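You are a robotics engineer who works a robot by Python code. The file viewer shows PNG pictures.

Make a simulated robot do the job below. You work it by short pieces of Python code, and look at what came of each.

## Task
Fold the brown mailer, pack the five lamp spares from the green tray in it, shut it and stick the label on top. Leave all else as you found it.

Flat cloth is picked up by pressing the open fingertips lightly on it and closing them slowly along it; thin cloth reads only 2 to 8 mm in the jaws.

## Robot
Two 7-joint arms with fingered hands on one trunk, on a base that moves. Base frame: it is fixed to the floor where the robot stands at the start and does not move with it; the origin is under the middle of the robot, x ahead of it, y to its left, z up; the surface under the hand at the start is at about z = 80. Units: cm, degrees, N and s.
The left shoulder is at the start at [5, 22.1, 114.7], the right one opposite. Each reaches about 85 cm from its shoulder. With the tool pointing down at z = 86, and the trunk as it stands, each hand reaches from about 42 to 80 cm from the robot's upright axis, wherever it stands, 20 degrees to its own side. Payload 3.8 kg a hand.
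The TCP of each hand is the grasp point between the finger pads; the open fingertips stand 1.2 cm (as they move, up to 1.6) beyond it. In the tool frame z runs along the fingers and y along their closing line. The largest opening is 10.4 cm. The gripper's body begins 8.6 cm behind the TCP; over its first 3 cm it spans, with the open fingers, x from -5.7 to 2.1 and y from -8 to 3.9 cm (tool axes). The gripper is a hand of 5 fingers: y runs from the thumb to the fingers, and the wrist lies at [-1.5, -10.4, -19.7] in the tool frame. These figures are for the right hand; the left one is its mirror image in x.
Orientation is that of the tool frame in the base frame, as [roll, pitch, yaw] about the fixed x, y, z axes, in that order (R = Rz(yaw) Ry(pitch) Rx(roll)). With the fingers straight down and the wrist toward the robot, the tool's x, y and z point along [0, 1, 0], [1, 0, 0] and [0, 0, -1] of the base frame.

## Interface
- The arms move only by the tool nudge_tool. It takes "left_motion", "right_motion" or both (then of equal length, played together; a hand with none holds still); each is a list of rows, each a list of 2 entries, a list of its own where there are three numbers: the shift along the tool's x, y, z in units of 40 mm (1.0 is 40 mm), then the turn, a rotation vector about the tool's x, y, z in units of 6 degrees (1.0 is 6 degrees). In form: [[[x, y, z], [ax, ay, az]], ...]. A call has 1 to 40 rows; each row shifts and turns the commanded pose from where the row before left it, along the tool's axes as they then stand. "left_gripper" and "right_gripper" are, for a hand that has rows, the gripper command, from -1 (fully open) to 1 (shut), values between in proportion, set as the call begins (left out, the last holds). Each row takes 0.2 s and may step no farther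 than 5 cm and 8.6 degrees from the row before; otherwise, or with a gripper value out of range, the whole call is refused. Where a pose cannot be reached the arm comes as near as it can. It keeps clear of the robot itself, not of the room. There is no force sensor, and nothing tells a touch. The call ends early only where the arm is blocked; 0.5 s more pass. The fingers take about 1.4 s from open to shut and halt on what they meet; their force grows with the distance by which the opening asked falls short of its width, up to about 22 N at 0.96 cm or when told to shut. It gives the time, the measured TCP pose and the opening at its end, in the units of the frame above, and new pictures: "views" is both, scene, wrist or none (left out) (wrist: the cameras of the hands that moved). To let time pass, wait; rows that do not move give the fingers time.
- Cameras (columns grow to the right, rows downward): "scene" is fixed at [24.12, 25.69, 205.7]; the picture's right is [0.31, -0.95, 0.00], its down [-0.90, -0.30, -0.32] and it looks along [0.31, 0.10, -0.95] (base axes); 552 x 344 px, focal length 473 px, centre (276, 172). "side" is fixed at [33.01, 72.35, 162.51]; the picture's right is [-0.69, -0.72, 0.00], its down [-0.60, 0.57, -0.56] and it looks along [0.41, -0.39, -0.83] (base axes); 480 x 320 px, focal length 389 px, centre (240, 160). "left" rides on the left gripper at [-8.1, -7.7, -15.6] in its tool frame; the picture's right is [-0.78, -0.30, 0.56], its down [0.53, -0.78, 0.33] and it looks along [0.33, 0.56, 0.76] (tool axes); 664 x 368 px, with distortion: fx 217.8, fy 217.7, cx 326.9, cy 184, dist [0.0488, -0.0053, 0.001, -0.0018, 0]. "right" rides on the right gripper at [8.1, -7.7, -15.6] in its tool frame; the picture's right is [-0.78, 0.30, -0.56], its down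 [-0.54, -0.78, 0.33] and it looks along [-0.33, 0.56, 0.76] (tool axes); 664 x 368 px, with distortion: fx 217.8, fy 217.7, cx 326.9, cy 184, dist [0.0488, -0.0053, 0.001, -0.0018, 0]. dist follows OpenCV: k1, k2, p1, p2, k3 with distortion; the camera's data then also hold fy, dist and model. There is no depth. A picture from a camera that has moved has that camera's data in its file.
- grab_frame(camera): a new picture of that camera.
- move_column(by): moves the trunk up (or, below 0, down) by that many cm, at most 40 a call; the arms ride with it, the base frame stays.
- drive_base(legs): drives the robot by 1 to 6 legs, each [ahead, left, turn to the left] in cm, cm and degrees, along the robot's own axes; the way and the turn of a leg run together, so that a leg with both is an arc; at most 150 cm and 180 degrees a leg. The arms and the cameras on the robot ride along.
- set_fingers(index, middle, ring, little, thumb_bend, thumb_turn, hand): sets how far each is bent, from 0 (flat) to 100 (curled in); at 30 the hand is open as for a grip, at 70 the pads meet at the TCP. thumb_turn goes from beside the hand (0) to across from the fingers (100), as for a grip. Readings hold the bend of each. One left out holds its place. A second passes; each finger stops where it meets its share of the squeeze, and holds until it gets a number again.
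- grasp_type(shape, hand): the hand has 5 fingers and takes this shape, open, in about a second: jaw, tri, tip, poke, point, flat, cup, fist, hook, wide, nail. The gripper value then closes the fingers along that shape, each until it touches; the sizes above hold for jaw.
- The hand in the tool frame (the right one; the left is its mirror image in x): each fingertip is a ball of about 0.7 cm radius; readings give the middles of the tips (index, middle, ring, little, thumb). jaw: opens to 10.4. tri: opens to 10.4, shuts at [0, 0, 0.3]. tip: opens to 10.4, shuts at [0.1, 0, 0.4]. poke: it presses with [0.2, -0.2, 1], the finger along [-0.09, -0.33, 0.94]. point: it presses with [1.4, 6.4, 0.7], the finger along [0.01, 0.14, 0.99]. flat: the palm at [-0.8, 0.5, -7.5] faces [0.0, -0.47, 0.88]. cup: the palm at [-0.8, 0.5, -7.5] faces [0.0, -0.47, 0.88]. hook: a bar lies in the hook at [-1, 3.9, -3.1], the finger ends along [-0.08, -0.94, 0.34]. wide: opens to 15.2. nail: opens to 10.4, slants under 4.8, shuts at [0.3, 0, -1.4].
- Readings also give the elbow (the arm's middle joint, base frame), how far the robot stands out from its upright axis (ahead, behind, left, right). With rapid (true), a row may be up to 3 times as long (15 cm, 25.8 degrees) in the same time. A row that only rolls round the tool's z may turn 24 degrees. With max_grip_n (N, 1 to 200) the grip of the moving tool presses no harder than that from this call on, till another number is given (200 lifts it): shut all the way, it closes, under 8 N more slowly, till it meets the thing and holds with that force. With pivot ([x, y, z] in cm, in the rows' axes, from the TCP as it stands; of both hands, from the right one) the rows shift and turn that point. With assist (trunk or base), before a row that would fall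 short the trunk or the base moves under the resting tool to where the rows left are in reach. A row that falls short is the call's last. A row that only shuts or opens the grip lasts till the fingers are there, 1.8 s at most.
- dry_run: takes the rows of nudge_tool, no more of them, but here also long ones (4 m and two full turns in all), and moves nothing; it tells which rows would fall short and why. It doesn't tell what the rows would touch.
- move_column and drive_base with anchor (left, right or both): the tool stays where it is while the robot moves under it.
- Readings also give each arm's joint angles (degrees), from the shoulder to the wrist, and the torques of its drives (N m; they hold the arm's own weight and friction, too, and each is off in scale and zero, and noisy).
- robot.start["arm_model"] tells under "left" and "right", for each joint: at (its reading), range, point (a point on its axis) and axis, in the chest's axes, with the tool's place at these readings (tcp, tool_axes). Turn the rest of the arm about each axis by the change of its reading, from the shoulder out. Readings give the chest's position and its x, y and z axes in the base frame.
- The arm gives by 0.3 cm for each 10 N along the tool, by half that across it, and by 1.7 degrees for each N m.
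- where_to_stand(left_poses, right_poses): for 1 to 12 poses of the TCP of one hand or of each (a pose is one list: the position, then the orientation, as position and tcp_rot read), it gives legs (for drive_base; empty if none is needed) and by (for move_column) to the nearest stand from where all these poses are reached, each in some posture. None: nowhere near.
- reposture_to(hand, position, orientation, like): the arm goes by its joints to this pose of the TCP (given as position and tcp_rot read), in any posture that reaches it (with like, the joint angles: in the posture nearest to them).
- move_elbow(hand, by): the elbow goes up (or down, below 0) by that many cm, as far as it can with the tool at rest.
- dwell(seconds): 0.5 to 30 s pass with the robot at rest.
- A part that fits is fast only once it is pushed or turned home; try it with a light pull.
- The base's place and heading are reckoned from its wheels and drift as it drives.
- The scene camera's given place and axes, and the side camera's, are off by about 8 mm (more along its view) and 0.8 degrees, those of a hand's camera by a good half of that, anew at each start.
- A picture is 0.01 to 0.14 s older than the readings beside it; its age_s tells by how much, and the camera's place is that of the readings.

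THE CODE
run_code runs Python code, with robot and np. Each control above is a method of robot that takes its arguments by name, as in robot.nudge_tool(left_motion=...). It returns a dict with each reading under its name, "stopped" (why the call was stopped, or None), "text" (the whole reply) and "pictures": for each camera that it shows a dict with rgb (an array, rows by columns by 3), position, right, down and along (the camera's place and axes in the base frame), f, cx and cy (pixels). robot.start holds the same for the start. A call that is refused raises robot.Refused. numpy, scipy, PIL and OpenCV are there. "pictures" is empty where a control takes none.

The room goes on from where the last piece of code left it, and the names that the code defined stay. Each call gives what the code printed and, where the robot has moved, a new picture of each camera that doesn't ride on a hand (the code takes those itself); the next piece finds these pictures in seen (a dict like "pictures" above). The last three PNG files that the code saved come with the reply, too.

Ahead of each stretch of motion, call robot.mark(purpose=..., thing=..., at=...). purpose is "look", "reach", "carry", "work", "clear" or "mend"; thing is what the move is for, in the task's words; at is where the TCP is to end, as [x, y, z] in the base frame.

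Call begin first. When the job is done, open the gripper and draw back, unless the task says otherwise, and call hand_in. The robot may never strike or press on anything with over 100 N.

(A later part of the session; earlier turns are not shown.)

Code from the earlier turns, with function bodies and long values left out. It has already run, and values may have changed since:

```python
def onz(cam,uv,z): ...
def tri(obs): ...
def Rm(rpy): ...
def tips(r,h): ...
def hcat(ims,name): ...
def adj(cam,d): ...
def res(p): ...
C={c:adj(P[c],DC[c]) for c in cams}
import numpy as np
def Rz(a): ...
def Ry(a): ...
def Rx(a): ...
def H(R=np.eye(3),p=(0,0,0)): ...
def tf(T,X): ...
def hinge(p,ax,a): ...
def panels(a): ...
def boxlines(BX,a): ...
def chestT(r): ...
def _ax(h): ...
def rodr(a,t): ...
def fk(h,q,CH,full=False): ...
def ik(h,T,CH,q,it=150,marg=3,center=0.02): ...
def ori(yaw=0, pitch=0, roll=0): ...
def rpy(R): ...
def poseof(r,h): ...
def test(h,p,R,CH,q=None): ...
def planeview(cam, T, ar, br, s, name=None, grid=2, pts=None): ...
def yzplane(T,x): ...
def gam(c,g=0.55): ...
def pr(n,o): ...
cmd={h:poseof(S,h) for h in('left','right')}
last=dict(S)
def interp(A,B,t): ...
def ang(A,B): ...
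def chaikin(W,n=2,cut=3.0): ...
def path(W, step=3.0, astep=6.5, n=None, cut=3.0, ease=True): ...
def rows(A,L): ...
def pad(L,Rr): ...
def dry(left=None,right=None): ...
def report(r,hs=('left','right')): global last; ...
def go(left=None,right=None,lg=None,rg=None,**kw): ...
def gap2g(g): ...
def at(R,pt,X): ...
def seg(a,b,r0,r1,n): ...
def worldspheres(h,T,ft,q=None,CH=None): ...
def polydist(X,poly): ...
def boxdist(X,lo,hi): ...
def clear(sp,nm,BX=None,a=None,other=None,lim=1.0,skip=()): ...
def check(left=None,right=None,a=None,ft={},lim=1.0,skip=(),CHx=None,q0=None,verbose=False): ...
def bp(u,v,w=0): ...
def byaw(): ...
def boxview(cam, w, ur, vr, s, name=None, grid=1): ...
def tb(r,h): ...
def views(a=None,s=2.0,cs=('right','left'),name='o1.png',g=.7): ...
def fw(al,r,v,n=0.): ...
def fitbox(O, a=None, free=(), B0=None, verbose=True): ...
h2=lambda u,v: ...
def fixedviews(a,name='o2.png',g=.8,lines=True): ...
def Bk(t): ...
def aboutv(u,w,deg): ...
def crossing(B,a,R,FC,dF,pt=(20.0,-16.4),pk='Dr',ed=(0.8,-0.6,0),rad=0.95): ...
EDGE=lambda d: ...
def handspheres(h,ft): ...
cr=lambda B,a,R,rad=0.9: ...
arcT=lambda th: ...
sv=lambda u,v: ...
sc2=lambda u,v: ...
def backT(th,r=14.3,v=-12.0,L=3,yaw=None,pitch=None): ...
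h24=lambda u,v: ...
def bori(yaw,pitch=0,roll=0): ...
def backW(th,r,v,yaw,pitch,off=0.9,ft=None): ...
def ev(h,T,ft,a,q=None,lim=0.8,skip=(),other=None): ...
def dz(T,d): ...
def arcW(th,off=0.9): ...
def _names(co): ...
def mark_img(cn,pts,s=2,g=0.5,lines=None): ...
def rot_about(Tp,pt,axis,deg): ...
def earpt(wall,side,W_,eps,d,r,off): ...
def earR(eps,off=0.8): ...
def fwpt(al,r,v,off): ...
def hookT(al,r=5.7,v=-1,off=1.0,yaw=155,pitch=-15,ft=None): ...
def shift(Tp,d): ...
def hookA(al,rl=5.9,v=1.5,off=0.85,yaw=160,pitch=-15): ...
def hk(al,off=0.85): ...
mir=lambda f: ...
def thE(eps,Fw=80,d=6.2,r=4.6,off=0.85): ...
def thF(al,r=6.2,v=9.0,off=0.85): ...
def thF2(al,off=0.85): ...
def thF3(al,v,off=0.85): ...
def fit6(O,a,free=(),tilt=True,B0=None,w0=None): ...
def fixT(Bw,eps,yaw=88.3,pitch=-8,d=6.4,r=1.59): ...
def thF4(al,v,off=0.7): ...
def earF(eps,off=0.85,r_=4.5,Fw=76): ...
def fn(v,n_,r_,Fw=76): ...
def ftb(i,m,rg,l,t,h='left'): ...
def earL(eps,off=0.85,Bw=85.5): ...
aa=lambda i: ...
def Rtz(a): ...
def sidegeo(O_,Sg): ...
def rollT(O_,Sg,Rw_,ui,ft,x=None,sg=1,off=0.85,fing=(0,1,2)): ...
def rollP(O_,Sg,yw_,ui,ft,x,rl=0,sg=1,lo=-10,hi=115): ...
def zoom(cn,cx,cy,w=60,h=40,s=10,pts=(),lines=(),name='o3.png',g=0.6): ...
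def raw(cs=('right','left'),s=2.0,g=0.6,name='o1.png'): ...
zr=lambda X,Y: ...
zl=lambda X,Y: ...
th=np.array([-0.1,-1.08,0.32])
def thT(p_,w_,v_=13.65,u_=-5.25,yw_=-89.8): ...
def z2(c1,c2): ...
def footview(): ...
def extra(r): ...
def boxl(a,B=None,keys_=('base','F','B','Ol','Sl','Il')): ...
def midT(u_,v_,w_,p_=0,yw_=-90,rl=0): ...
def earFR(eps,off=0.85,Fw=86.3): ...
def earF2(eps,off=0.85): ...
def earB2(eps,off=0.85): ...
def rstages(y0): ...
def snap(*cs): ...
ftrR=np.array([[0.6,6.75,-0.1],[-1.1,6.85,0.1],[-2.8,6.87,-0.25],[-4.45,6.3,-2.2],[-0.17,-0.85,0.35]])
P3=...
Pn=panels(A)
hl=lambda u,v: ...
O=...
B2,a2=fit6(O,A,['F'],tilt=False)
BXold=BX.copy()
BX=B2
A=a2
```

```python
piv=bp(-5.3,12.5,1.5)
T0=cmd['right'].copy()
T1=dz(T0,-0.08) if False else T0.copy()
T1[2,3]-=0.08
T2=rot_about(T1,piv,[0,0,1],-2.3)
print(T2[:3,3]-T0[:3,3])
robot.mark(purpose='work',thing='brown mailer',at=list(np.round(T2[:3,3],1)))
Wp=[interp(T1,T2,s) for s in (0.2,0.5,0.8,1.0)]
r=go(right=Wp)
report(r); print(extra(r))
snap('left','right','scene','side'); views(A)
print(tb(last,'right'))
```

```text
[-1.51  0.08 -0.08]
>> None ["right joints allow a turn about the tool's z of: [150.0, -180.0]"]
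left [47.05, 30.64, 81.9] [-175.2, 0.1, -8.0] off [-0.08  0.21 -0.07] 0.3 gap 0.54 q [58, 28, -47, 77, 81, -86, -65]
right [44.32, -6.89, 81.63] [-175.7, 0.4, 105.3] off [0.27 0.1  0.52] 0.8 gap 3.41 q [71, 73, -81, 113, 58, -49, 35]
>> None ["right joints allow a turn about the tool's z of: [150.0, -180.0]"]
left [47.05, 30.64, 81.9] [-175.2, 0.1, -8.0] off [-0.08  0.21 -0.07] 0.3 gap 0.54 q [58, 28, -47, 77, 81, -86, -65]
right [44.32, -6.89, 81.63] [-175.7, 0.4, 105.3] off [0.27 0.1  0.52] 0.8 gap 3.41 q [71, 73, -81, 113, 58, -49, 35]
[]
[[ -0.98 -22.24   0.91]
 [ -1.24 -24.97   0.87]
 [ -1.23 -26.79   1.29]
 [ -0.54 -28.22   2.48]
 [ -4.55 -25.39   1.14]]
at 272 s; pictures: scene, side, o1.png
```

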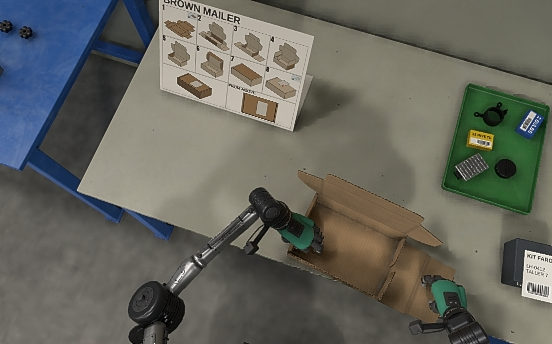

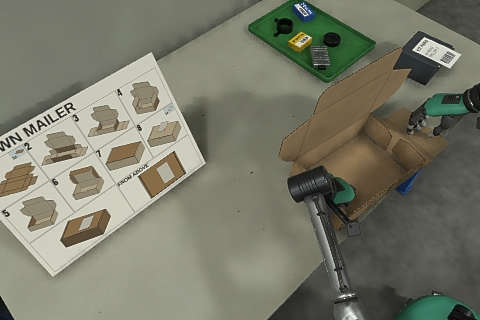

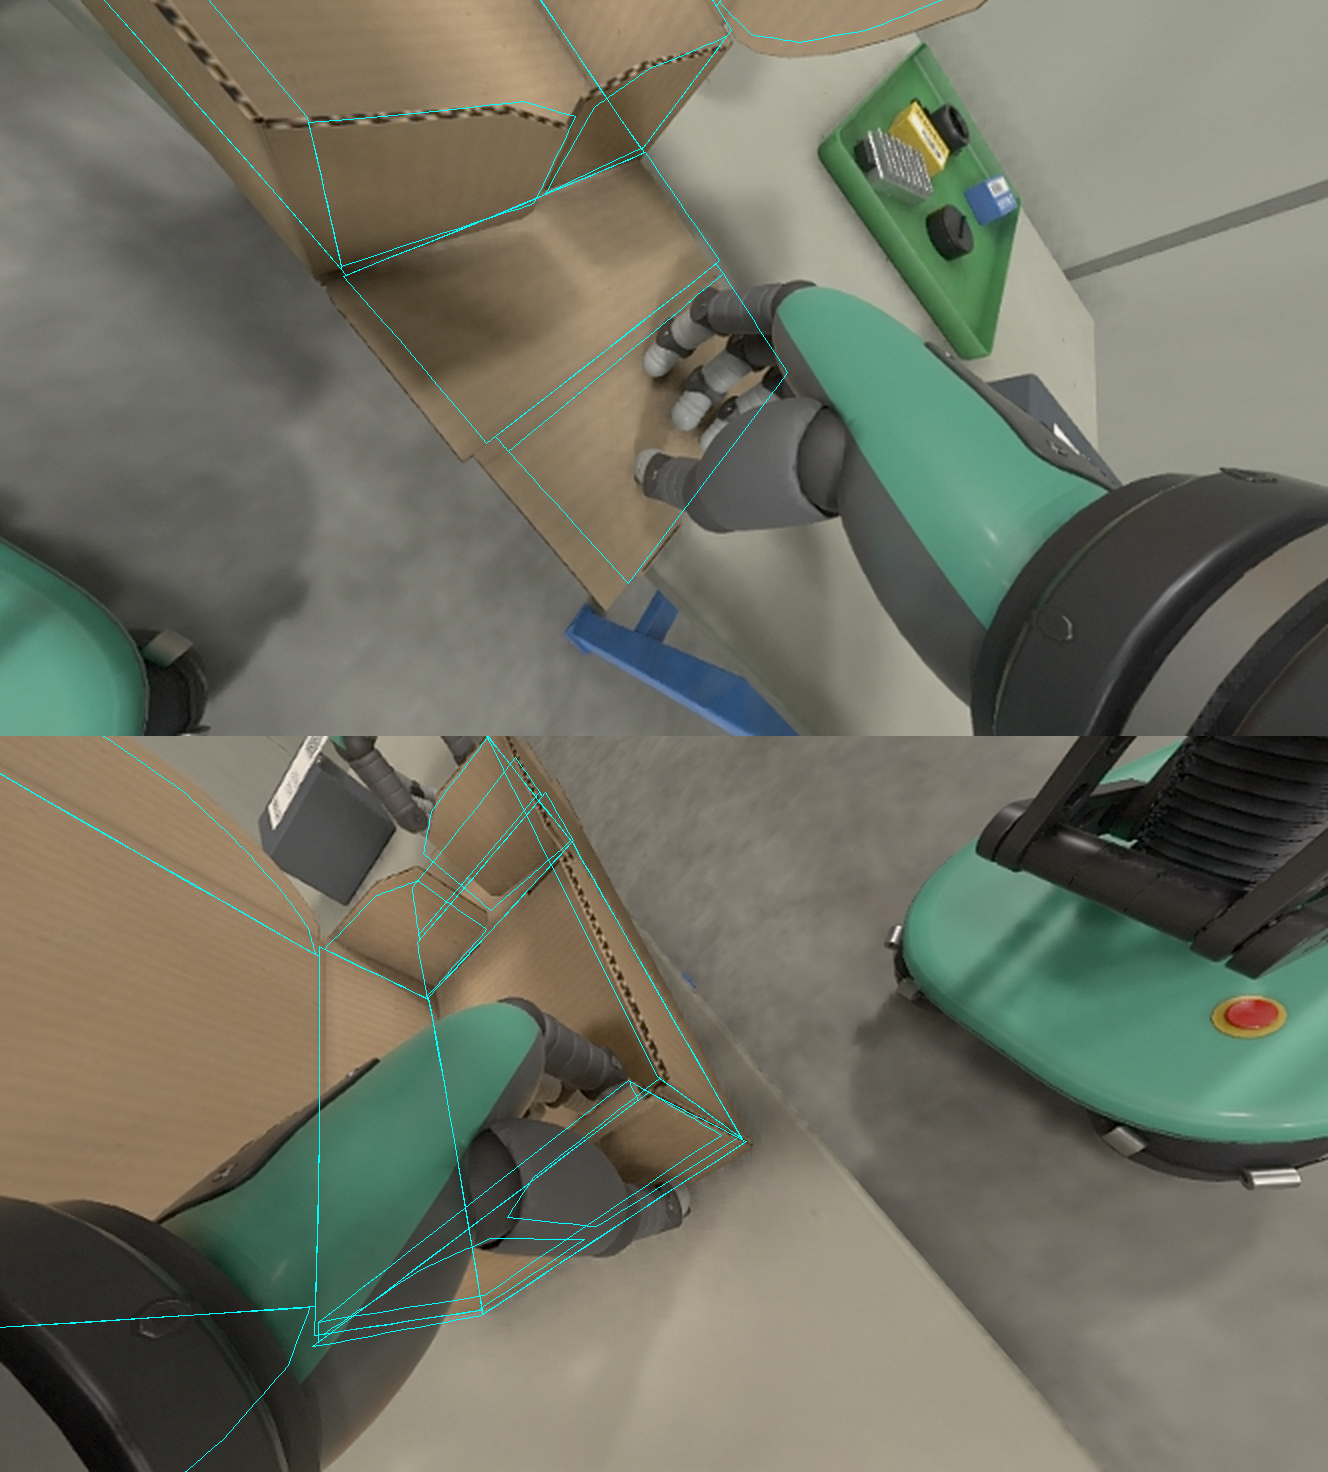

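```python
O=[('right',h2(463,462),'Or',-8.55,-20.33),('right',h2(606,611),'Ir',-7.8,-28.05),('right',h2(321,282),'Or',-8.55,-12.78),('right',h2(640,157),'Or',8.55,-12.78),
   ('left',hl(752,1143),'Ol',-8.55,12.78),('right',h2(261,122),'F',-8.45-7.4,-12.55)]
BX,A=fit6(O,A,['F'],tilt=False)
for px in [(645,575),(720,660),(235,175)]:
    X=onz(C['right'],h2(*px),80.1); print(px,np.round(X,2),np.round(tf(np.linalg.inv(BX),X),2))
print('edge u at v=-27', [np.round(tf(np.linalg.inv(BX),np.array([41.15,y,80.1])),2) for y in (-10,-8,-5,0)])
print([k for k in ('P3','Tc','TpreR','idx','th','ftF','ftr','ftrR') if k in globals()])
print(idx, th)
for nm in ('Tc','TpreR'):
    Tq=globals()[nm]; print(nm,np.round(Tq[:3,3],2))
print(rstages(20))
zoom('right',320,290,50,36,8)
```

```text
fit [50.28 17.41 -7.42  0.    0.    0.   86.29] ['F']
 res [[0.0, -0.1], [-0.1, -0.4], [-0.1, 0.1], [0.0, 0.3], [-0.1, -0.1], [0.0, 0.0]]
(645, 575) [ 40.74 -10.39  80.1 ] [ -5.87 -28.79  -0.1 ]
(720, 660) [ 40.46 -15.62  80.1 ] [ -5.48 -34.02  -0.1 ]
(235, 175) [40.94  9.91 80.1 ] [-8.3  -8.64 -0.1 ]
edge u at v=-27 [array([ -5.52, -28.36,  -0.1 ]), array([ -5.78, -26.38,  -0.1 ]), array([ -6.16, -23.4 ,  -0.1 ]), array([ -6.81, -18.44,  -0.1 ])]
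['P3', 'Tc', 'TpreR', 'th', 'ftF', 'ftr', 'ftrR']
Traceback (most recent call last):
  File "code182", line 9, in <module>
    print(idx, th)
          ^^^
NameError: name 'idx' is not defined
at 272 s; pictures: none, as the robot has not moved
```

```python
print(th)
for nm in ('Tc','TpreR'):
    Tq=globals()[nm]; print(nm,np.round(Tq[:3,3],2), np.round(tf(np.linalg.inv(BXold),tf(Tq,ftrR)),2).tolist())
print(rstages(20))
print(type(P3), len(P3))
Ed=[[41.15,y,80.1] for y in (-25,-15,-5,5,15)]
zoom('right',335,305,50,36,10,lines=[Ed,[[41.15,y,77.1] for y in (-25,-15,-5,5,15)]])
```

```text
[-0.1  -1.08  0.32]
Tc [36.88 -9.45 72.69] [[-6.72, -26.92, -1.4], [-5.93, -28.44, -1.4], [-5.63, -30.14, -1.23], [-6.95, -32.38, -0.88], [-9.21, -28.64, -8.43]]
TpreR [33.66 -9.39 72.29] [[-9.92, -27.32, -1.8], [-9.13, -28.84, -1.8], [-8.83, -30.54, -1.63], [-10.15, -32.78, -1.28], [-12.41, -29.04, -8.83]]
[(6, 6, 20, 66, -6.5, 6.0), (15, 15, 22, 67, -6.2, 5.9), (25, 25, 26, 69, -6.0, 5.7), (35, 33, 34, 72, -5.8, 5.5), (46, 40, 52.0, 74, -5.7, 5.4), (60, 46, 70, 72, -5.7, 5.2), (76, 54, 79, None, -5.7, 5.1), (88, 64, 87, None, -5.7, 5.0), (88.5, 80, 89, None, -5.7, 5.0), (88.5, 92, 90, None, -5.7, 5.0)]
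<class 'list'> 13
at 272 s; pictures: o3.png
```

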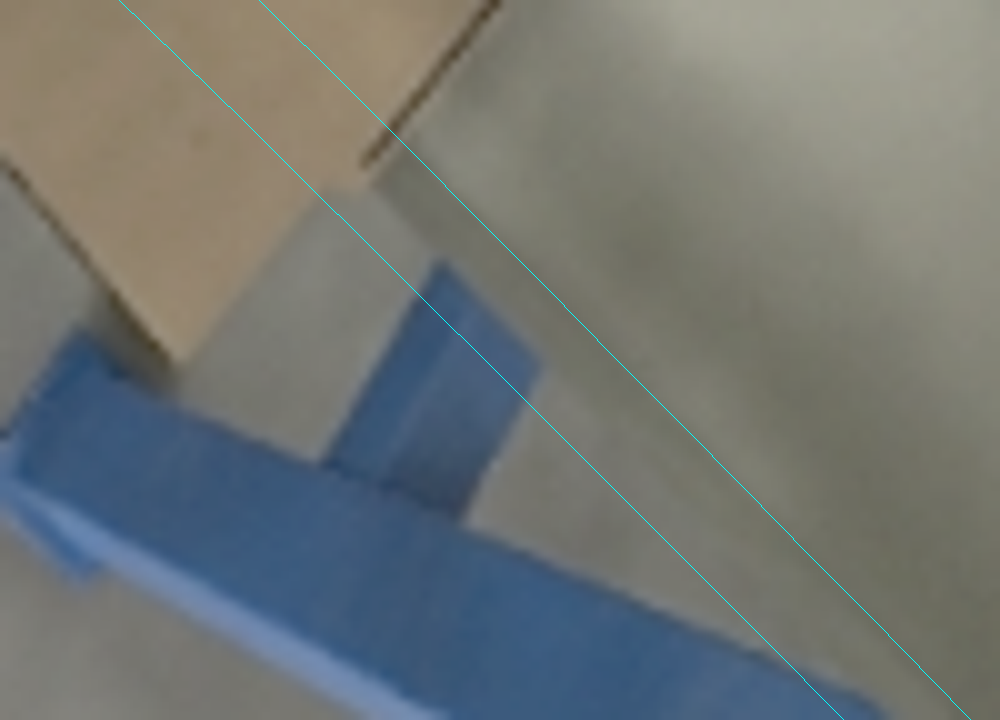

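```python
idxR=ftrR[0]
Tc=at(bori(20,64),idxR,bp(-7.15,-27.1,-1.4))
TpreR=shift(Tc,(-3.2,-0.4,-0.4))
print(np.round(tf(Tc,ftrR),2))
T0=cmd['right'].copy()
ftNow=np.array(last['right_fingertips'])
W=[T0,dz(T0,1.6) if False else H(T0[:3,:3],T0[:3,3]+[0,0,2.2]),at(bori(26,20),idxR,bp(-7,-25,4.2)),at(bori(22,48),idxR,bp(-11.5,-27,1)),TpreR]
P3=path(W,step=3.2,astep=8)
print(len(P3))
print(dry(right=P3)[:600])
check(right=P3,a=A,ft={'right':ftNow},lim=1.0)
def mkroll(stg):
    out=[]
    for O_,Sg,yw_,p_,ui,x in stg:
        if p_ is None: Tq,info=rollP(O_,Sg,yw_,ui,ftrR,x,sg=-1)
        else: Tq,info=rollT(O_,Sg,bori(yw_,p_),ui,ftrR,x,sg=-1)
        print(O_,Sg,yw_,p_,info,np.round(Tq[:3,3],1)); out.append(Tq)
    return out
RS=mkroll(rstages(20))
```

```text
[[ 39.69  -8.54  78.8 ]
 [ 40.28 -10.15  78.8 ]
 [ 40.35 -11.88  78.97]
 [ 38.76 -13.92  79.32]
 [ 37.    -9.93  71.77]]
12
every row is in reach
right fingertips at the last pose, as now bent (base frame): [[35.2, -7.7, 75.8], [35.3, -10.2, 74.5], [35.1, -12.0, 74.1], [34.3, -13.8, 74.6], [33.7, -9.8, 71.6]]
rows 12 ik err {'left': np.float64(0.0), 'right': np.float64(0.0)} end q {'left': [61, 30, -51, 77, 84, -84, -65], 'right': [46, 65, -118, 93, -89, -89, 157]}
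  l Ol/thumb_tip -0.26@0; l Il/index_tip -0.17@0; l Fl/thumb_tip -0.00@11; l Ol/thumb 0.12@0; l base/middle_tip 0.18@11; l Sl/thumb 0.24@0; l table/middle_tip 0.31@11; l Fl/index_tip 0.32@11; l Fl/thumb 0.40@11; l base/ring_tip 0.49@0; l Il/index 0.49@0; l Il/thumb_tip 0.49@0; l Ol/index_tip 0.58@0; l table/ring_tip 0.62@0; r Ir/middle_tip 0.73@0; l base/thumb_tip 0.75@11; r Ir/index_tip 0.78@0; l table/thumb_tip 0.78@11; r table/middle_tip 0.86@0; l Il/thumb 0.87@0; r table/index_tip 0.91@0; l Fl/index 0.97@11
6 6 20 66 k0 x 6.0 | thumb r 15.2 off 7.4 u -8.8 | idx [27.1  1.3] th [28.7 -5.8] [37.9 -9.8 75.3]
15 15 22 67 k0 x 5.9 | thumb r 14.0 off 6.6 u -8.3 | idx [26.3  4.5] th [28.  -2.7] [38.4 -9.1 78.4]
25 25 26 69 k0 x 5.7 | thumb r 12.3 off 5.5 u -7.7 | idx [24.5  7.5] th [26.2  0.2] [39.2 -7.5 81.3]
35 33 34 72 k0 x 5.5 | thumb r 10.5 off 4.5 u -7.0 | idx [22.3  9.7] th [24.   2.3] [40.1 -5.4 83.4]
46 40 52.0 74 k0 x 5.4 | thumb r 8.8 off 3.4 u -6.1 | idx [19.6 11.4] th [21.3  4. ] [41.3 -2.9 85.1]
60 46 70 72 k0 x 5.2 | thumb r 7.1 off 2.0 u -5.6 | idx [16.  12.5] th [18.1  5.1] [42.2  0.2 86.3]
76 54 79 None p62 k0 x 5.1 | thumb r 6.0 off 0.8 u -5.5 | idx [11.8 12.5] th [15.   5.6] [42.7  3.3 86.7]
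88 64 87 None p45 k1 x 5.1 | thumb r 5.8 off 0.8 u -5.2 | idx [ 8.7 11.4] th [13.8  5.7] [43.2  4.7 86.8]
88.5 80 89 None p35 k1 x 5.1 | thumb r 5.4 off 0.8 u -5.0 | idx [ 7.8 10.1] th [13.8  5.3] [43.4  4.9 86.3]
88.5 92 90 None p31 k1 x 5.2 | thumb r 4.8 off 0.8 u -4.9 | idx [7.4 9. ] th [13.8  4.7] [43.5  5.  85.7]
at 272 s; pictures: scene, side
```

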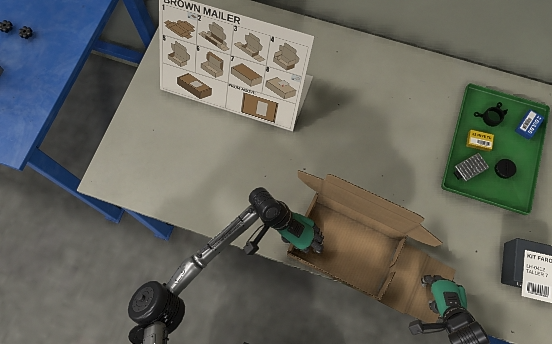

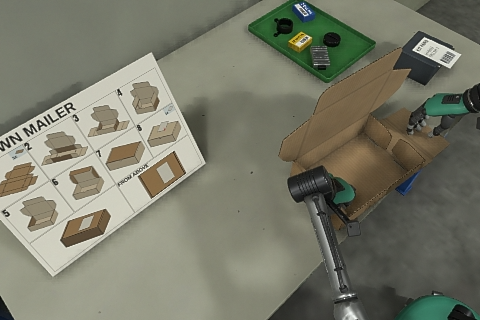

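```python
L0=cmd['left'].copy(); L1=L0.copy(); L1[2,3]-=0.65
robot.mark(purpose='reach',thing='brown mailer right side wall',at=list(np.round(TpreR[:3,3],1)))
r=go(left=[interp(L0,L1,0.6),L1],right=[cmd['right'].copy()]+P3)
r=robot.set_fingers(index=24,middle=24,ring=24,little=24,hand='right'); last=r
report(r)
snap('left','right','scene','side'); views(A)
print(tb(last,'right'),tb(last,'left')); print(last['right_fingertips'])
```

```text
>> None ["left joints allow a turn about the tool's z of: [110.0, -180.0]", "right joints allow a turn about the tool's z of: [30.0, -110.0]"]
left [47.09, 30.54, 81.92] [-176.3, -0.5, -8.3] off [-0.04  0.11  0.6 ] 1.3 gap 0.53 q [58, 28, -47, 77, 81, -86, -67]
right [33.7, -9.65, 72.47] [115.9, 0.1, 102.5] off [-0.1   0.08  0.18] 0.2 gap 3.37 q [48, 64, -121, 94, -89, -90, 156]
left [47.09, 30.54, 81.92] [-176.3, -0.5, -8.3] off [-0.04  0.11  0.6 ] 1.3 gap 0.53 q [58, 28, -47, 77, 81, -86, -66]
right [33.7, -9.62, 72.47] [115.8, 0.1, 102.5] off [-0.1   0.11  0.18] 0.2 gap 5.11 q [48, 64, -121, 94, -89, -90, 156]
[[-10.69 -27.38  -2.64]
 [ -9.56 -28.73  -1.79]
 [ -9.6  -30.66  -2.29]
 [-10.79 -32.74  -2.04]
 [-12.93 -29.12  -8.61]] [[-5.24 11.6   1.81]
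 [-3.85  6.76  0.82]
 [-2.2   6.5   1.37]
 [-0.7   6.74  3.35]
 [-4.82 13.55  1.39]]
[[0.69, 5.74, 0.18], [-0.96, 6.77, 0.35], [-2.77, 6.01, -0.05], [-4.32, 5.44, -1.81], [-0.17, -0.81, 0.35]]
at 277 s; pictures: scene, side, o1.png
```

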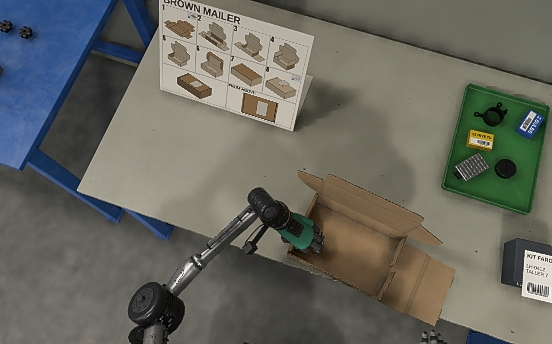

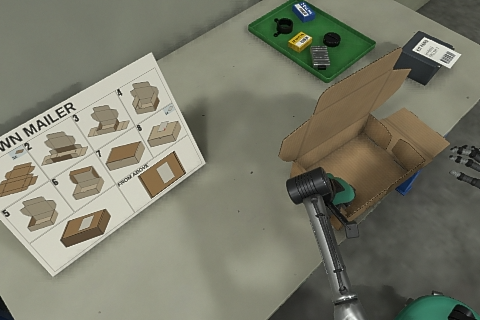

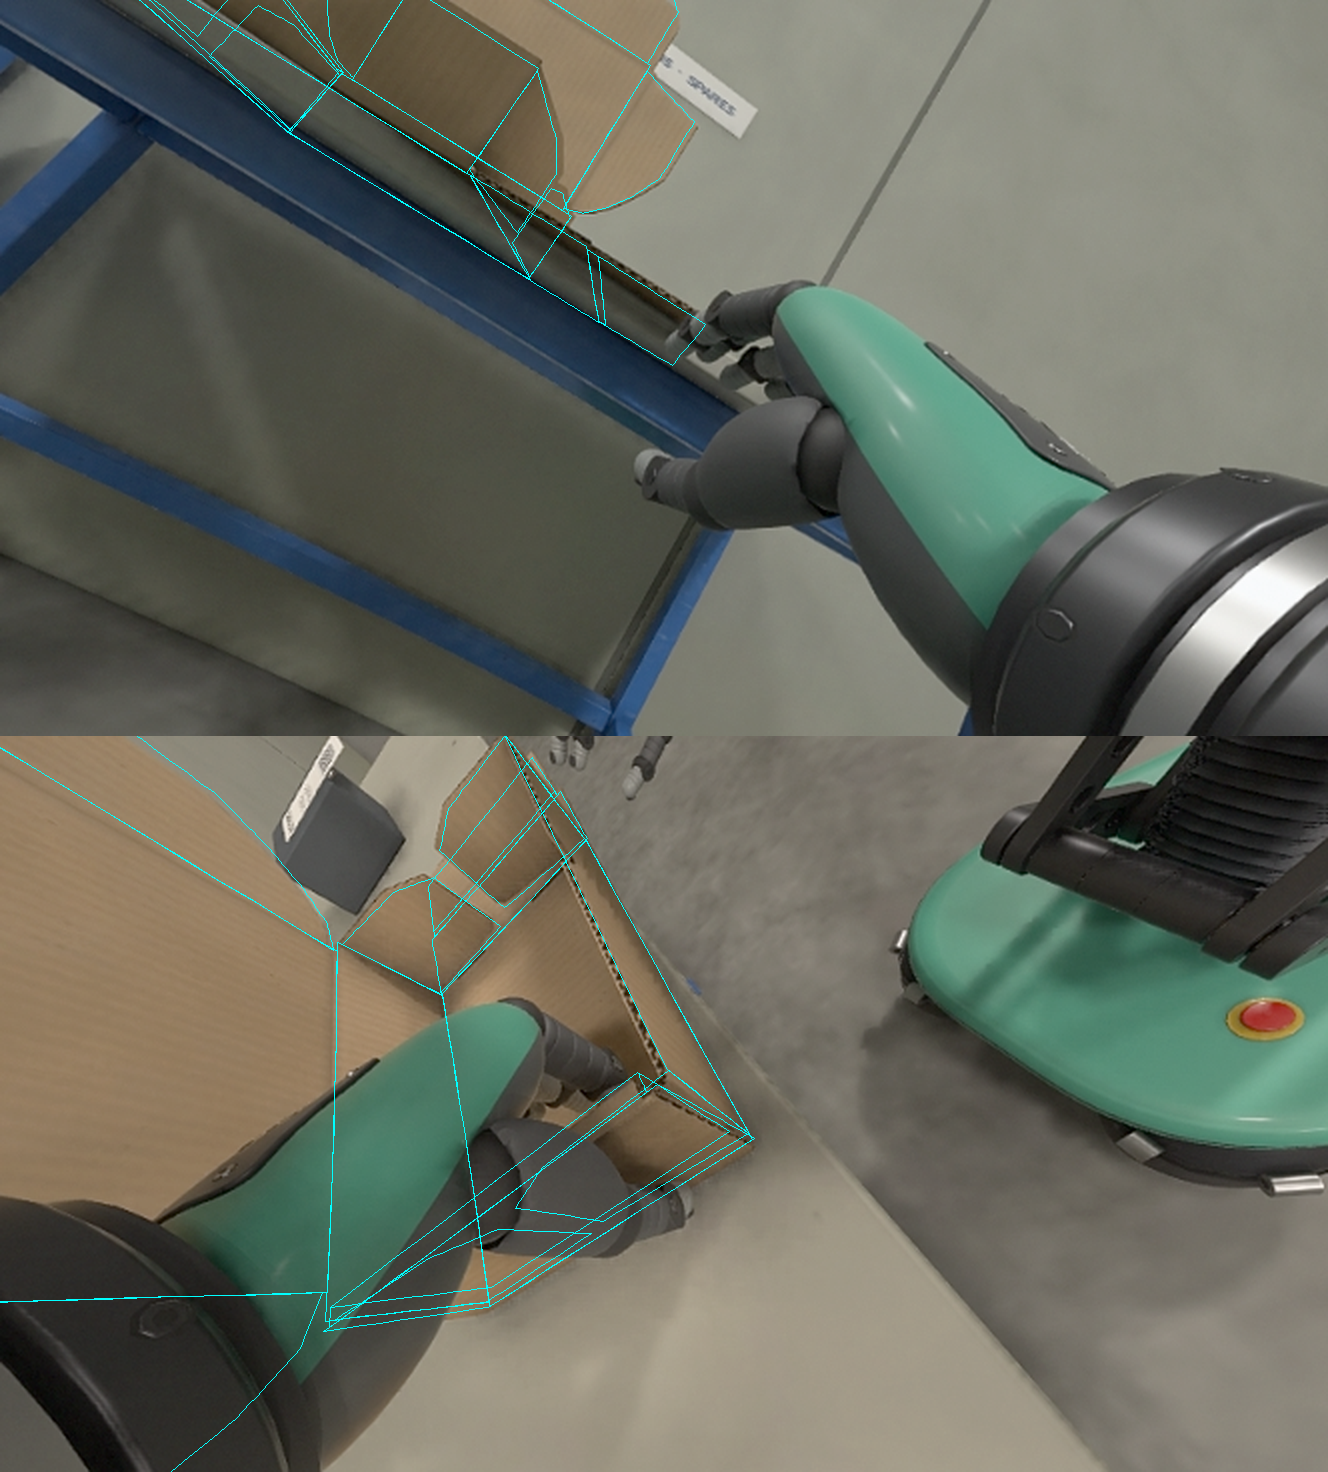

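```python
Tup=shift(Tc,(0.0,0.0,1.5))
Tup2=shift(Tc,(0.2,0.0,2.3))
Wp=[interp(cmd['right'],Tc,0.55),Tc,Tc,Tup,Tup2,interp(RS[0],RS[1],0.35),RS[1]]
print(dry(right=Wp)[:200])
robot.mark(purpose='work',thing='brown mailer right side wall',at=list(np.round(RS[1][:3,3],1)))
r=go(right=Wp)
A['Or']=15;A['Ir']=15
snap('left','right','scene','side'); views(A)
print(tb(last,'right')); print(last['right_fingertips'])
```

```text
every row is in reach
right fingertips at the last pose, as now bent (base frame): [[40.5, -7.6, 83.9], [41.4, -9.2, 84.8], [41.2, -11.1, 84.2], [39.8, -13.0, 84.3], [38.3, -9.1, 77.7]]
>> None ["right joints allow a turn about the tool's z of: [40.0, -90.0]"]
left [47.1, 30.51, 81.92] [-176.3, -0.5, -8.3] off [-0.03  0.08  0.6 ] 1.3 gap 0.53 q [58, 28, -47, 77, 81, -86, -67]
right [38.37, -8.8, 78.49] [113.1, 0.0, 104.4] off [-0.06  0.29  0.09] 0.2 gap 5.83 q [57, 70, -119, 101, -90, -82, 156]
[[ -6.31 -25.89   4.28]
 [ -5.34 -27.53   4.64]
 [ -5.17 -29.26   4.59]
 [ -6.34 -31.53   4.59]
 [ -8.36 -27.68  -2.59]]
[[0.73, 6.52, 0.02], [-1.15, 6.97, 0.15], [-2.82, 6.73, -0.28], [-4.49, 5.97, -2.06], [-0.17, -0.81, 0.35]]
at 279 s; pictures: scene, side, o1.png
```

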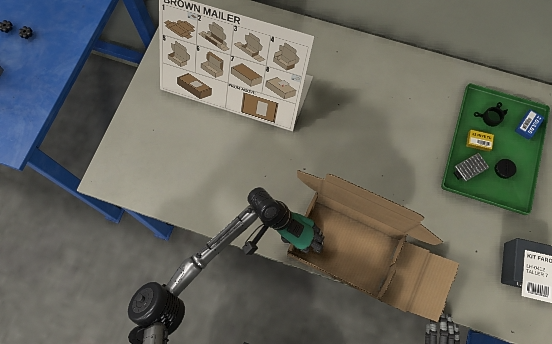

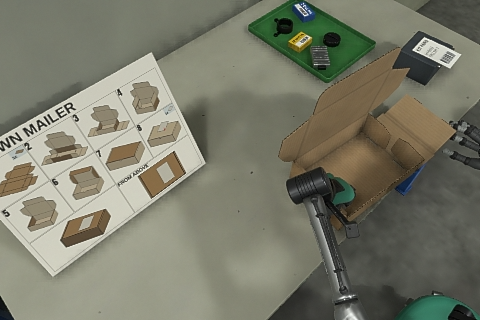

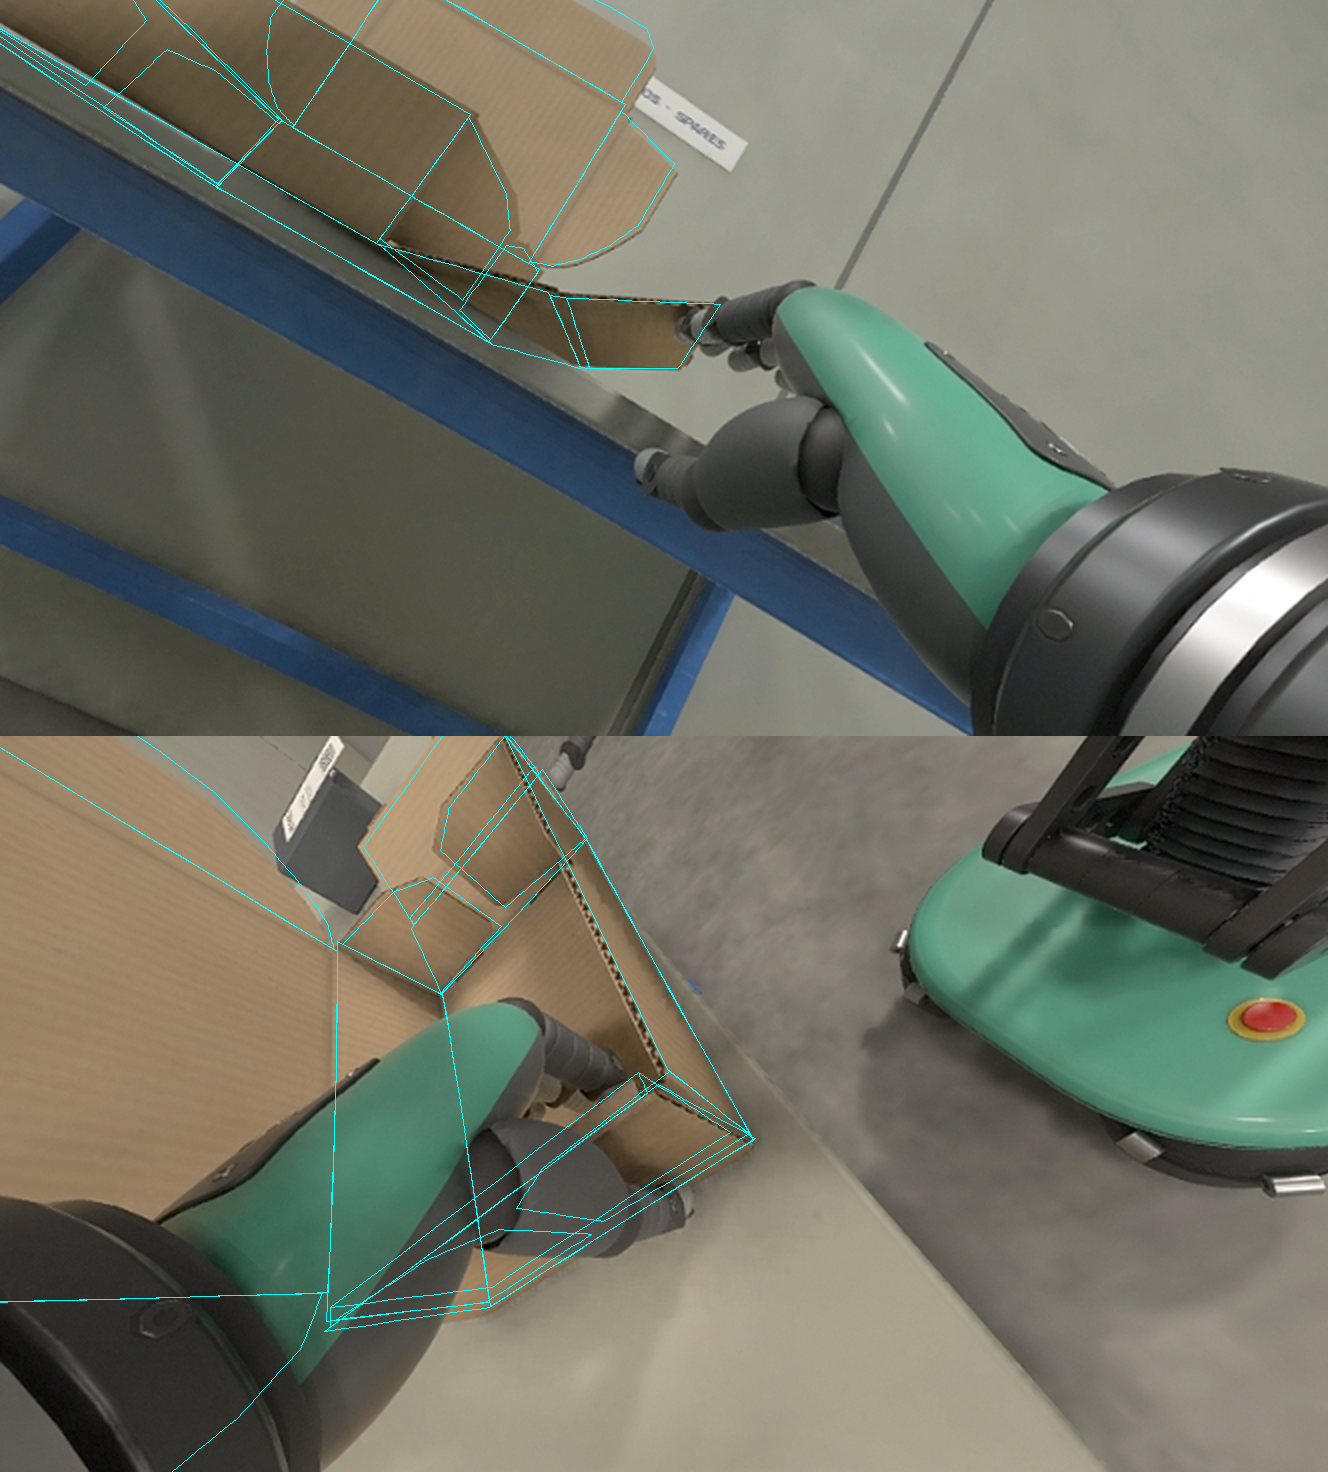

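```python
fixedviews(A)
zoom('right',280,90,80,75,6,lines=boxlines(BX,A))
print(A)
```

```text
{'B': 90, 'L': 8, 'Dr': 8, 'Dl': -0.8, 'Bl': 90, 'Br': 88, 'F': np.float64(86.28500116729728), 'Fl': 90, 'Fr': 85, 'Ol': 89, 'Il': 180, 'Or': 15, 'Ir': 15}
at 279 s; pictures: o2.png, o3.png
```

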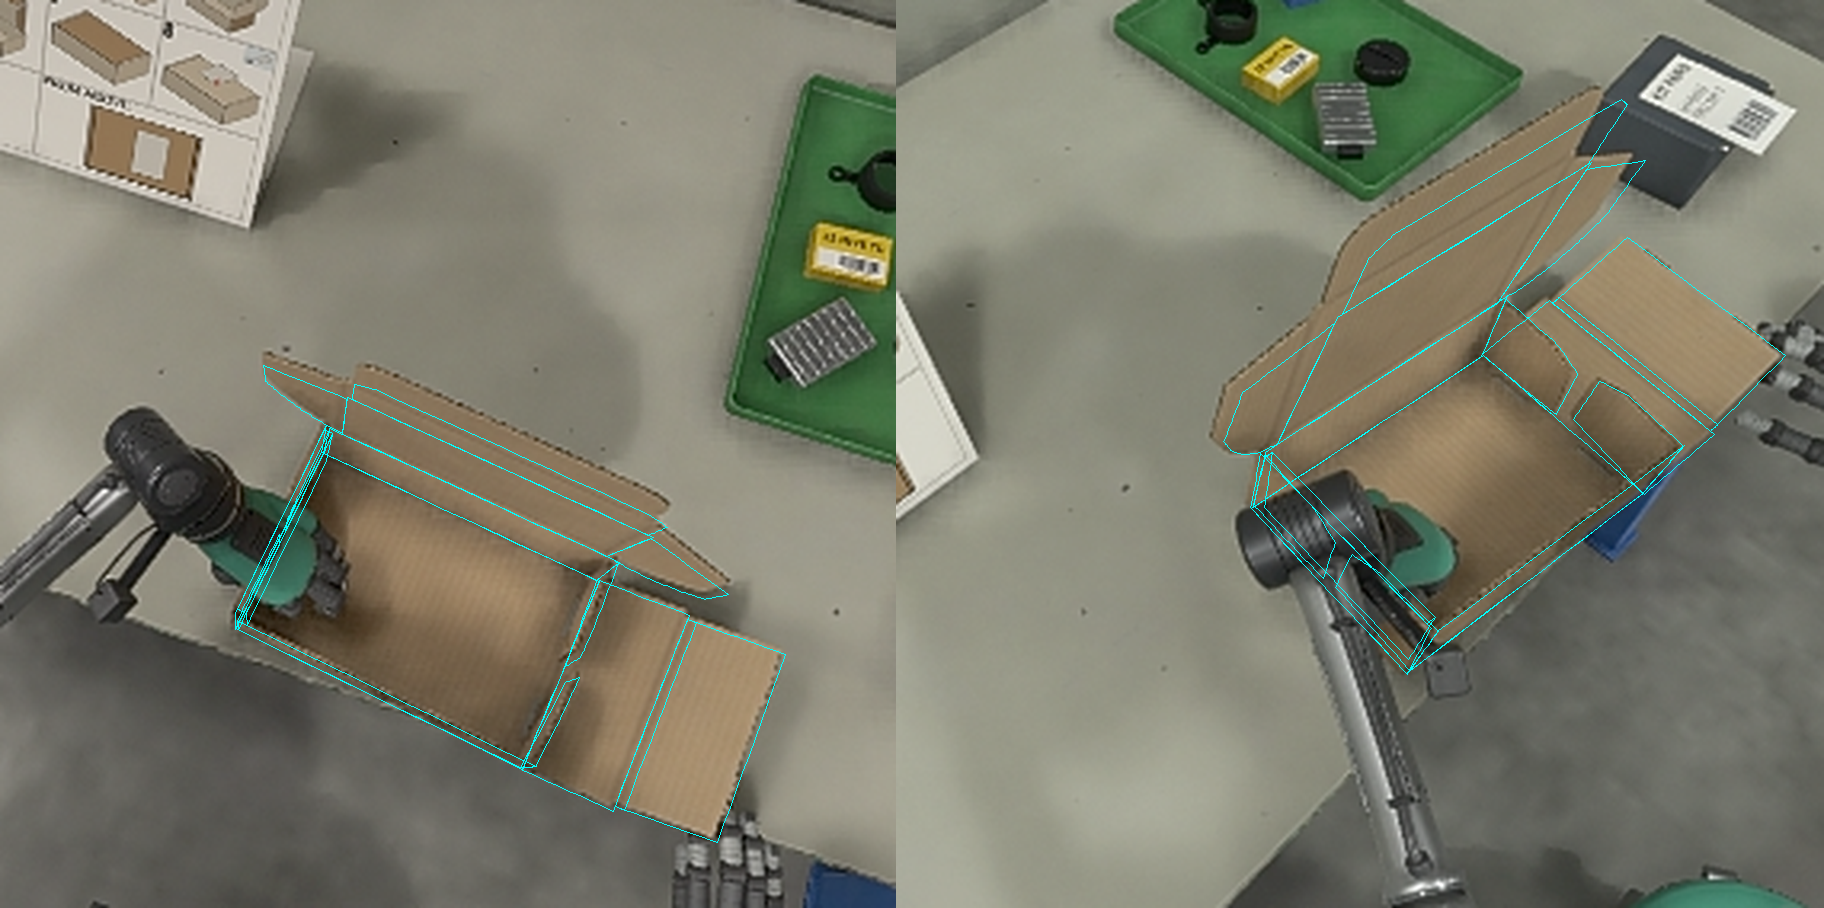

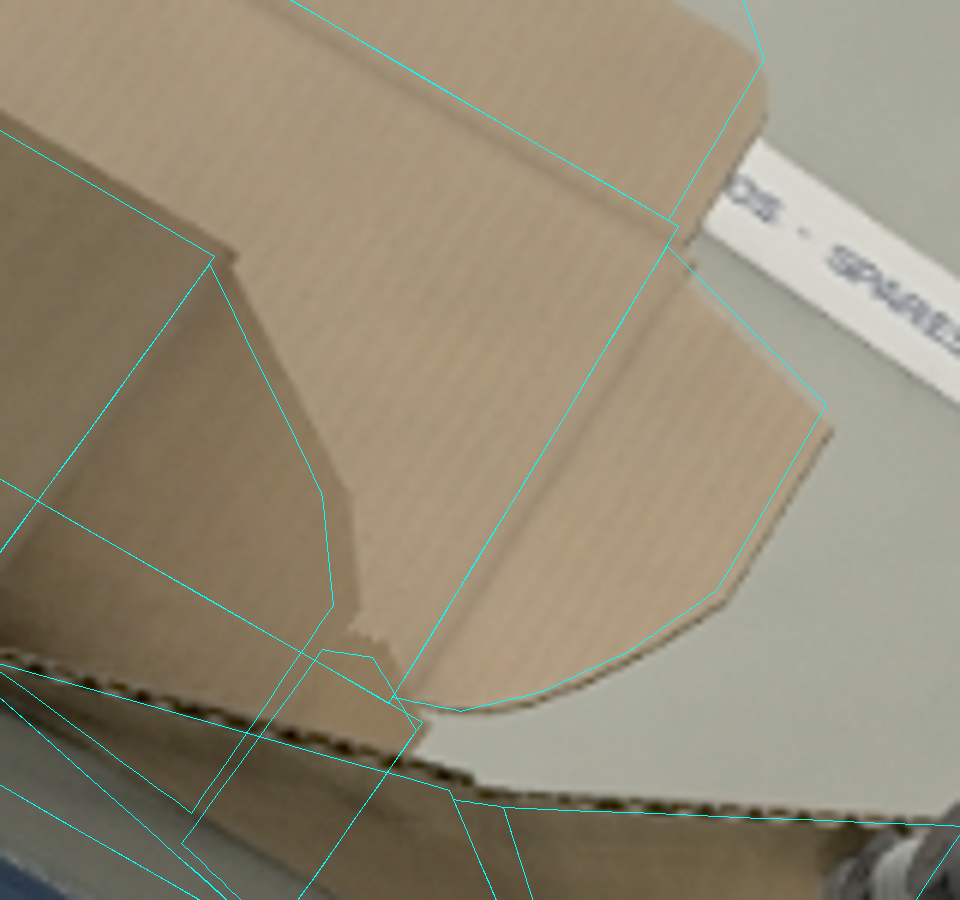

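```python
z3=lambda u,v,cx=280,cy=90,w=80,h=75,s=6:(cx-w+u/s-0.5,cy-h+v/s-0.5)
O=[('side',sv(1632,154),'Dr',29.6,-18.15),('side',sv(1222,388),'Dl',29.6,18.15),('scene',sc2(265,352),'Dl',29.6,18.15),('scene',sc2(731,580),'Dr',29.6,-18.15),
   ('right',z3(833,430),'Dr',29.6,-18.15),('right',z3(726,603),'Dr',23.3,-18.15),('right',z3(430,718),'B',16.0,-12.55),('right',z3(237,252),'F',-15.85,-12.55),
   ('side',sv(1783,356),'Ir',-7.8,-28.05),('side',sv(1627,237),'Ir',7.8,-28.05),('scene',sc2(717,841),'Ir',-7.8,-28.05),('scene',sc2(785,654),'Ir',7.8,-28.05),
   ('left',hl(753,1140),'Ol',-8.55,12.78),('right',h2(388,243),'Or',-8.55,-12.78),('left',hl(334,948),'B',16.0,-11.45),('side',sv(1597,87),'T',39.5,-9.6)]
B2,a2=fit6(O,A,['F','B','L','Dr','Dl','Or','Ir'],tilt=False)
Pn=panels(a2); print(np.round(Pn['Dr'][1],2))
```

```text
fit [50.35 17.27 -7.4   0.    0.   -0.   84.95 91.22  2.31  6.53 -0.93 22.42
 -0.  ] ['F', 'B', 'L', 'Dr', 'Dl', 'Or', 'Ir']
 res [[0.1, -0.3], [0.4, -0.3], [0.3, 0.1], [0.3, 0.0], [-0.1, -0.0], [-0.1, -0.0], [-0.1, 0.2], [-0.3, 0.1], [0.0, -0.0], [-0.1, 0.0], [-0.0, -0.0], [-0.0, -0.0], [-0.0, -0.1], [-0.2, 0.2], [0.4, 0.2], [0.2, -0.3]]
[[  8.28 -11.45   7.75]
 [  8.01 -13.44   8.33]
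 [  7.71 -15.23   9.92]
 [  7.39 -16.82  12.1 ]
 [  7.08 -18.11  14.79]
 [  6.69 -18.11  21.08]
 [  7.31 -11.45  23.37]]
at 279 s; pictures: none, as the robot has not moved
```

```python
A.update({k:a2[k] for k in ('F','B','L','Dr','Dl')}); A['Or']=15; A['Ir']=15
ftNow=np.array(last['right_fingertips']); midR=ftNow[1]
T0=cmd['right'].copy()
Ta=shift(T0,(-0.3,-2.6,-0.5))
Tb=at(bori(20,62),ftNow[0],bp(-5.5,-28.5,11.5))
Tb2=at(bori(18,58),midR,bp(-0.5,-22.5,16.3))
Tp0=at(bori(16,56),midR,bp(4.6,-17.3,16.8))
Tp1=at(bori(16,56),midR,bp(8.3,-17.3,16.8))
Wp=[interp(T0,Ta,0.5)]+path([Ta,Tb,Tb2,Tp0],step=3.6,astep=7)+[interp(Tp0,Tp1,s) for s in (0.4,0.65,0.85,1.0)]
print(len(Wp)); print(dry(right=Wp)[:300])
check(right=Wp,a=A,ft={'right':ftNow},lim=1.6,skip=('Ol','Il','Fl','Sl','base'))
print(np.round(tf(np.linalg.inv(BX),tf(Tp1,ftNow)),1))
```

```text
14
every row is in reach
right fingertips at the last pose, as now bent (base frame): [[55.5, 1.1, 96.9], [56.2, -0.6, 97.2], [55.9, -2.3, 97.4], [54.3, -4.3, 97.7], [51.8, -0.3, 90.7]]
rows 14 ik err {'left': np.float64(0.0), 'right': np.float64(0.0)} end q {'left': [60, 29, -52, 76, 84, -83, -66], 'right': [66, 68, -92, 118, -50, -53, 121]}
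  r Dr/middle_tip -0.74@11; r Dr/index_tip -0.61@13; r Dr/middle -0.60@12; l table/middle_tip -0.56@13; r Dr/index -0.13@13; l table/ring_tip -0.03@0; r Ir/thumb_tip 0.01@4; r Ir/thumb 0.05@4; r Dr/ring_tip 0.15@11; l table/thumb_tip 0.16@0; r Dr/ring 0.37@12; l table/index_tip 0.54@0; l table/middle 0.55@0; l table/ring 0.95@0; l table/thumb 0.97@0; r Ir/index_tip 1.02@1; r Ir/index 1.07@0; l table/index 1.17@13
[[  7.4 -15.6  16.5]
 [  8.3 -17.3  16.8]
 [  8.3 -19.   16.8]
 [  6.9 -21.2  17.2]
 [  4.  -17.5  10.2]]
at 279 s; pictures: scene, side
```

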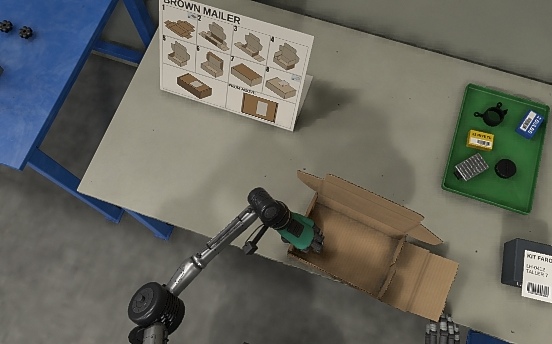

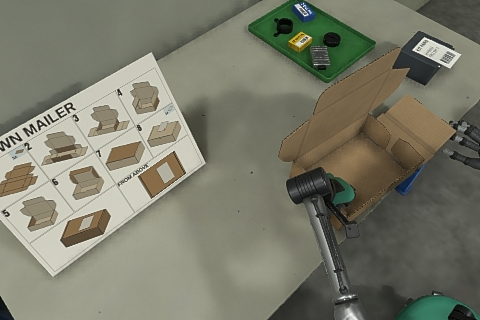

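```python
Tb=at(bori(20,62),ftNow[0],bp(-6.8,-29.6,12.5))
Tb2=at(bori(18,58),midR,bp(-1.0,-24.0,17.0))
Tp0=at(bori(16,56),midR,bp(4.6,-17.45,16.8))
Tp1=at(bori(16,56),midR,bp(8.4,-17.45,16.8))
Wp=[interp(T0,Ta,0.5)]+path([Ta,Tb,Tb2,Tp0],step=3.8,astep=7)+[interp(Tp0,Tp1,s) for s in (0.4,0.65,0.85,1.0,1.0,0.85,0.65,0.45,0.25)]
check(right=Wp,a=A,ft={'right':ftNow},lim=1.2,skip=('Ol','Il','Fl','Sl','base','table'))
robot.mark(purpose='work',thing='brown mailer dust flap (push it out of the side wall\'s way)',at=list(np.round(Tp1[:3,3],1)))
r=go(right=Wp)
snap('left','right','scene','side'); views(A); fixedviews(A)
print(tb(last,'right'))
```

```text
rows 19 ik err {'left': np.float64(0.0), 'right': np.float64(0.0)} end q {'left': [61, 30, -53, 76, 85, -82, -66], 'right': [62, 71, -91, 123, -51, -55, 120]}
  r Dr/middle_tip -0.74@16; r Dr/middle -0.70@15; r Dr/index_tip -0.50@15; r Dr/index -0.25@13; r Dr/ring_tip 0.31@16; r Dr/ring 0.52@12; r Ir/index 1.07@0; r Ir/index_tip 1.10@0
>> None ["right joints allow a turn about the tool's z of: [150.0, -60.0]"]
left [47.03, 30.53, 81.92] [-176.3, -0.5, -8.2] off [-0.1  0.1  0.6] 1.3 gap 0.53 q [58, 28, -47, 77, 81, -86, -66]
right [49.26, 0.02, 91.63] [123.6, 0.1, 98.5] off [-0.13  0.1   0.32] 0.4 gap 5.82 q [75, 71, -104, 123, -50, -58, 122]
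[[  4.51 -15.67  16.85]
 [  5.39 -17.24  17.08]
 [  5.36 -19.12  17.2 ]
 [  3.99 -21.25  17.55]
 [  1.13 -17.58  10.56]]
at 284 s; pictures: scene, side, o1.png, o2.png
```

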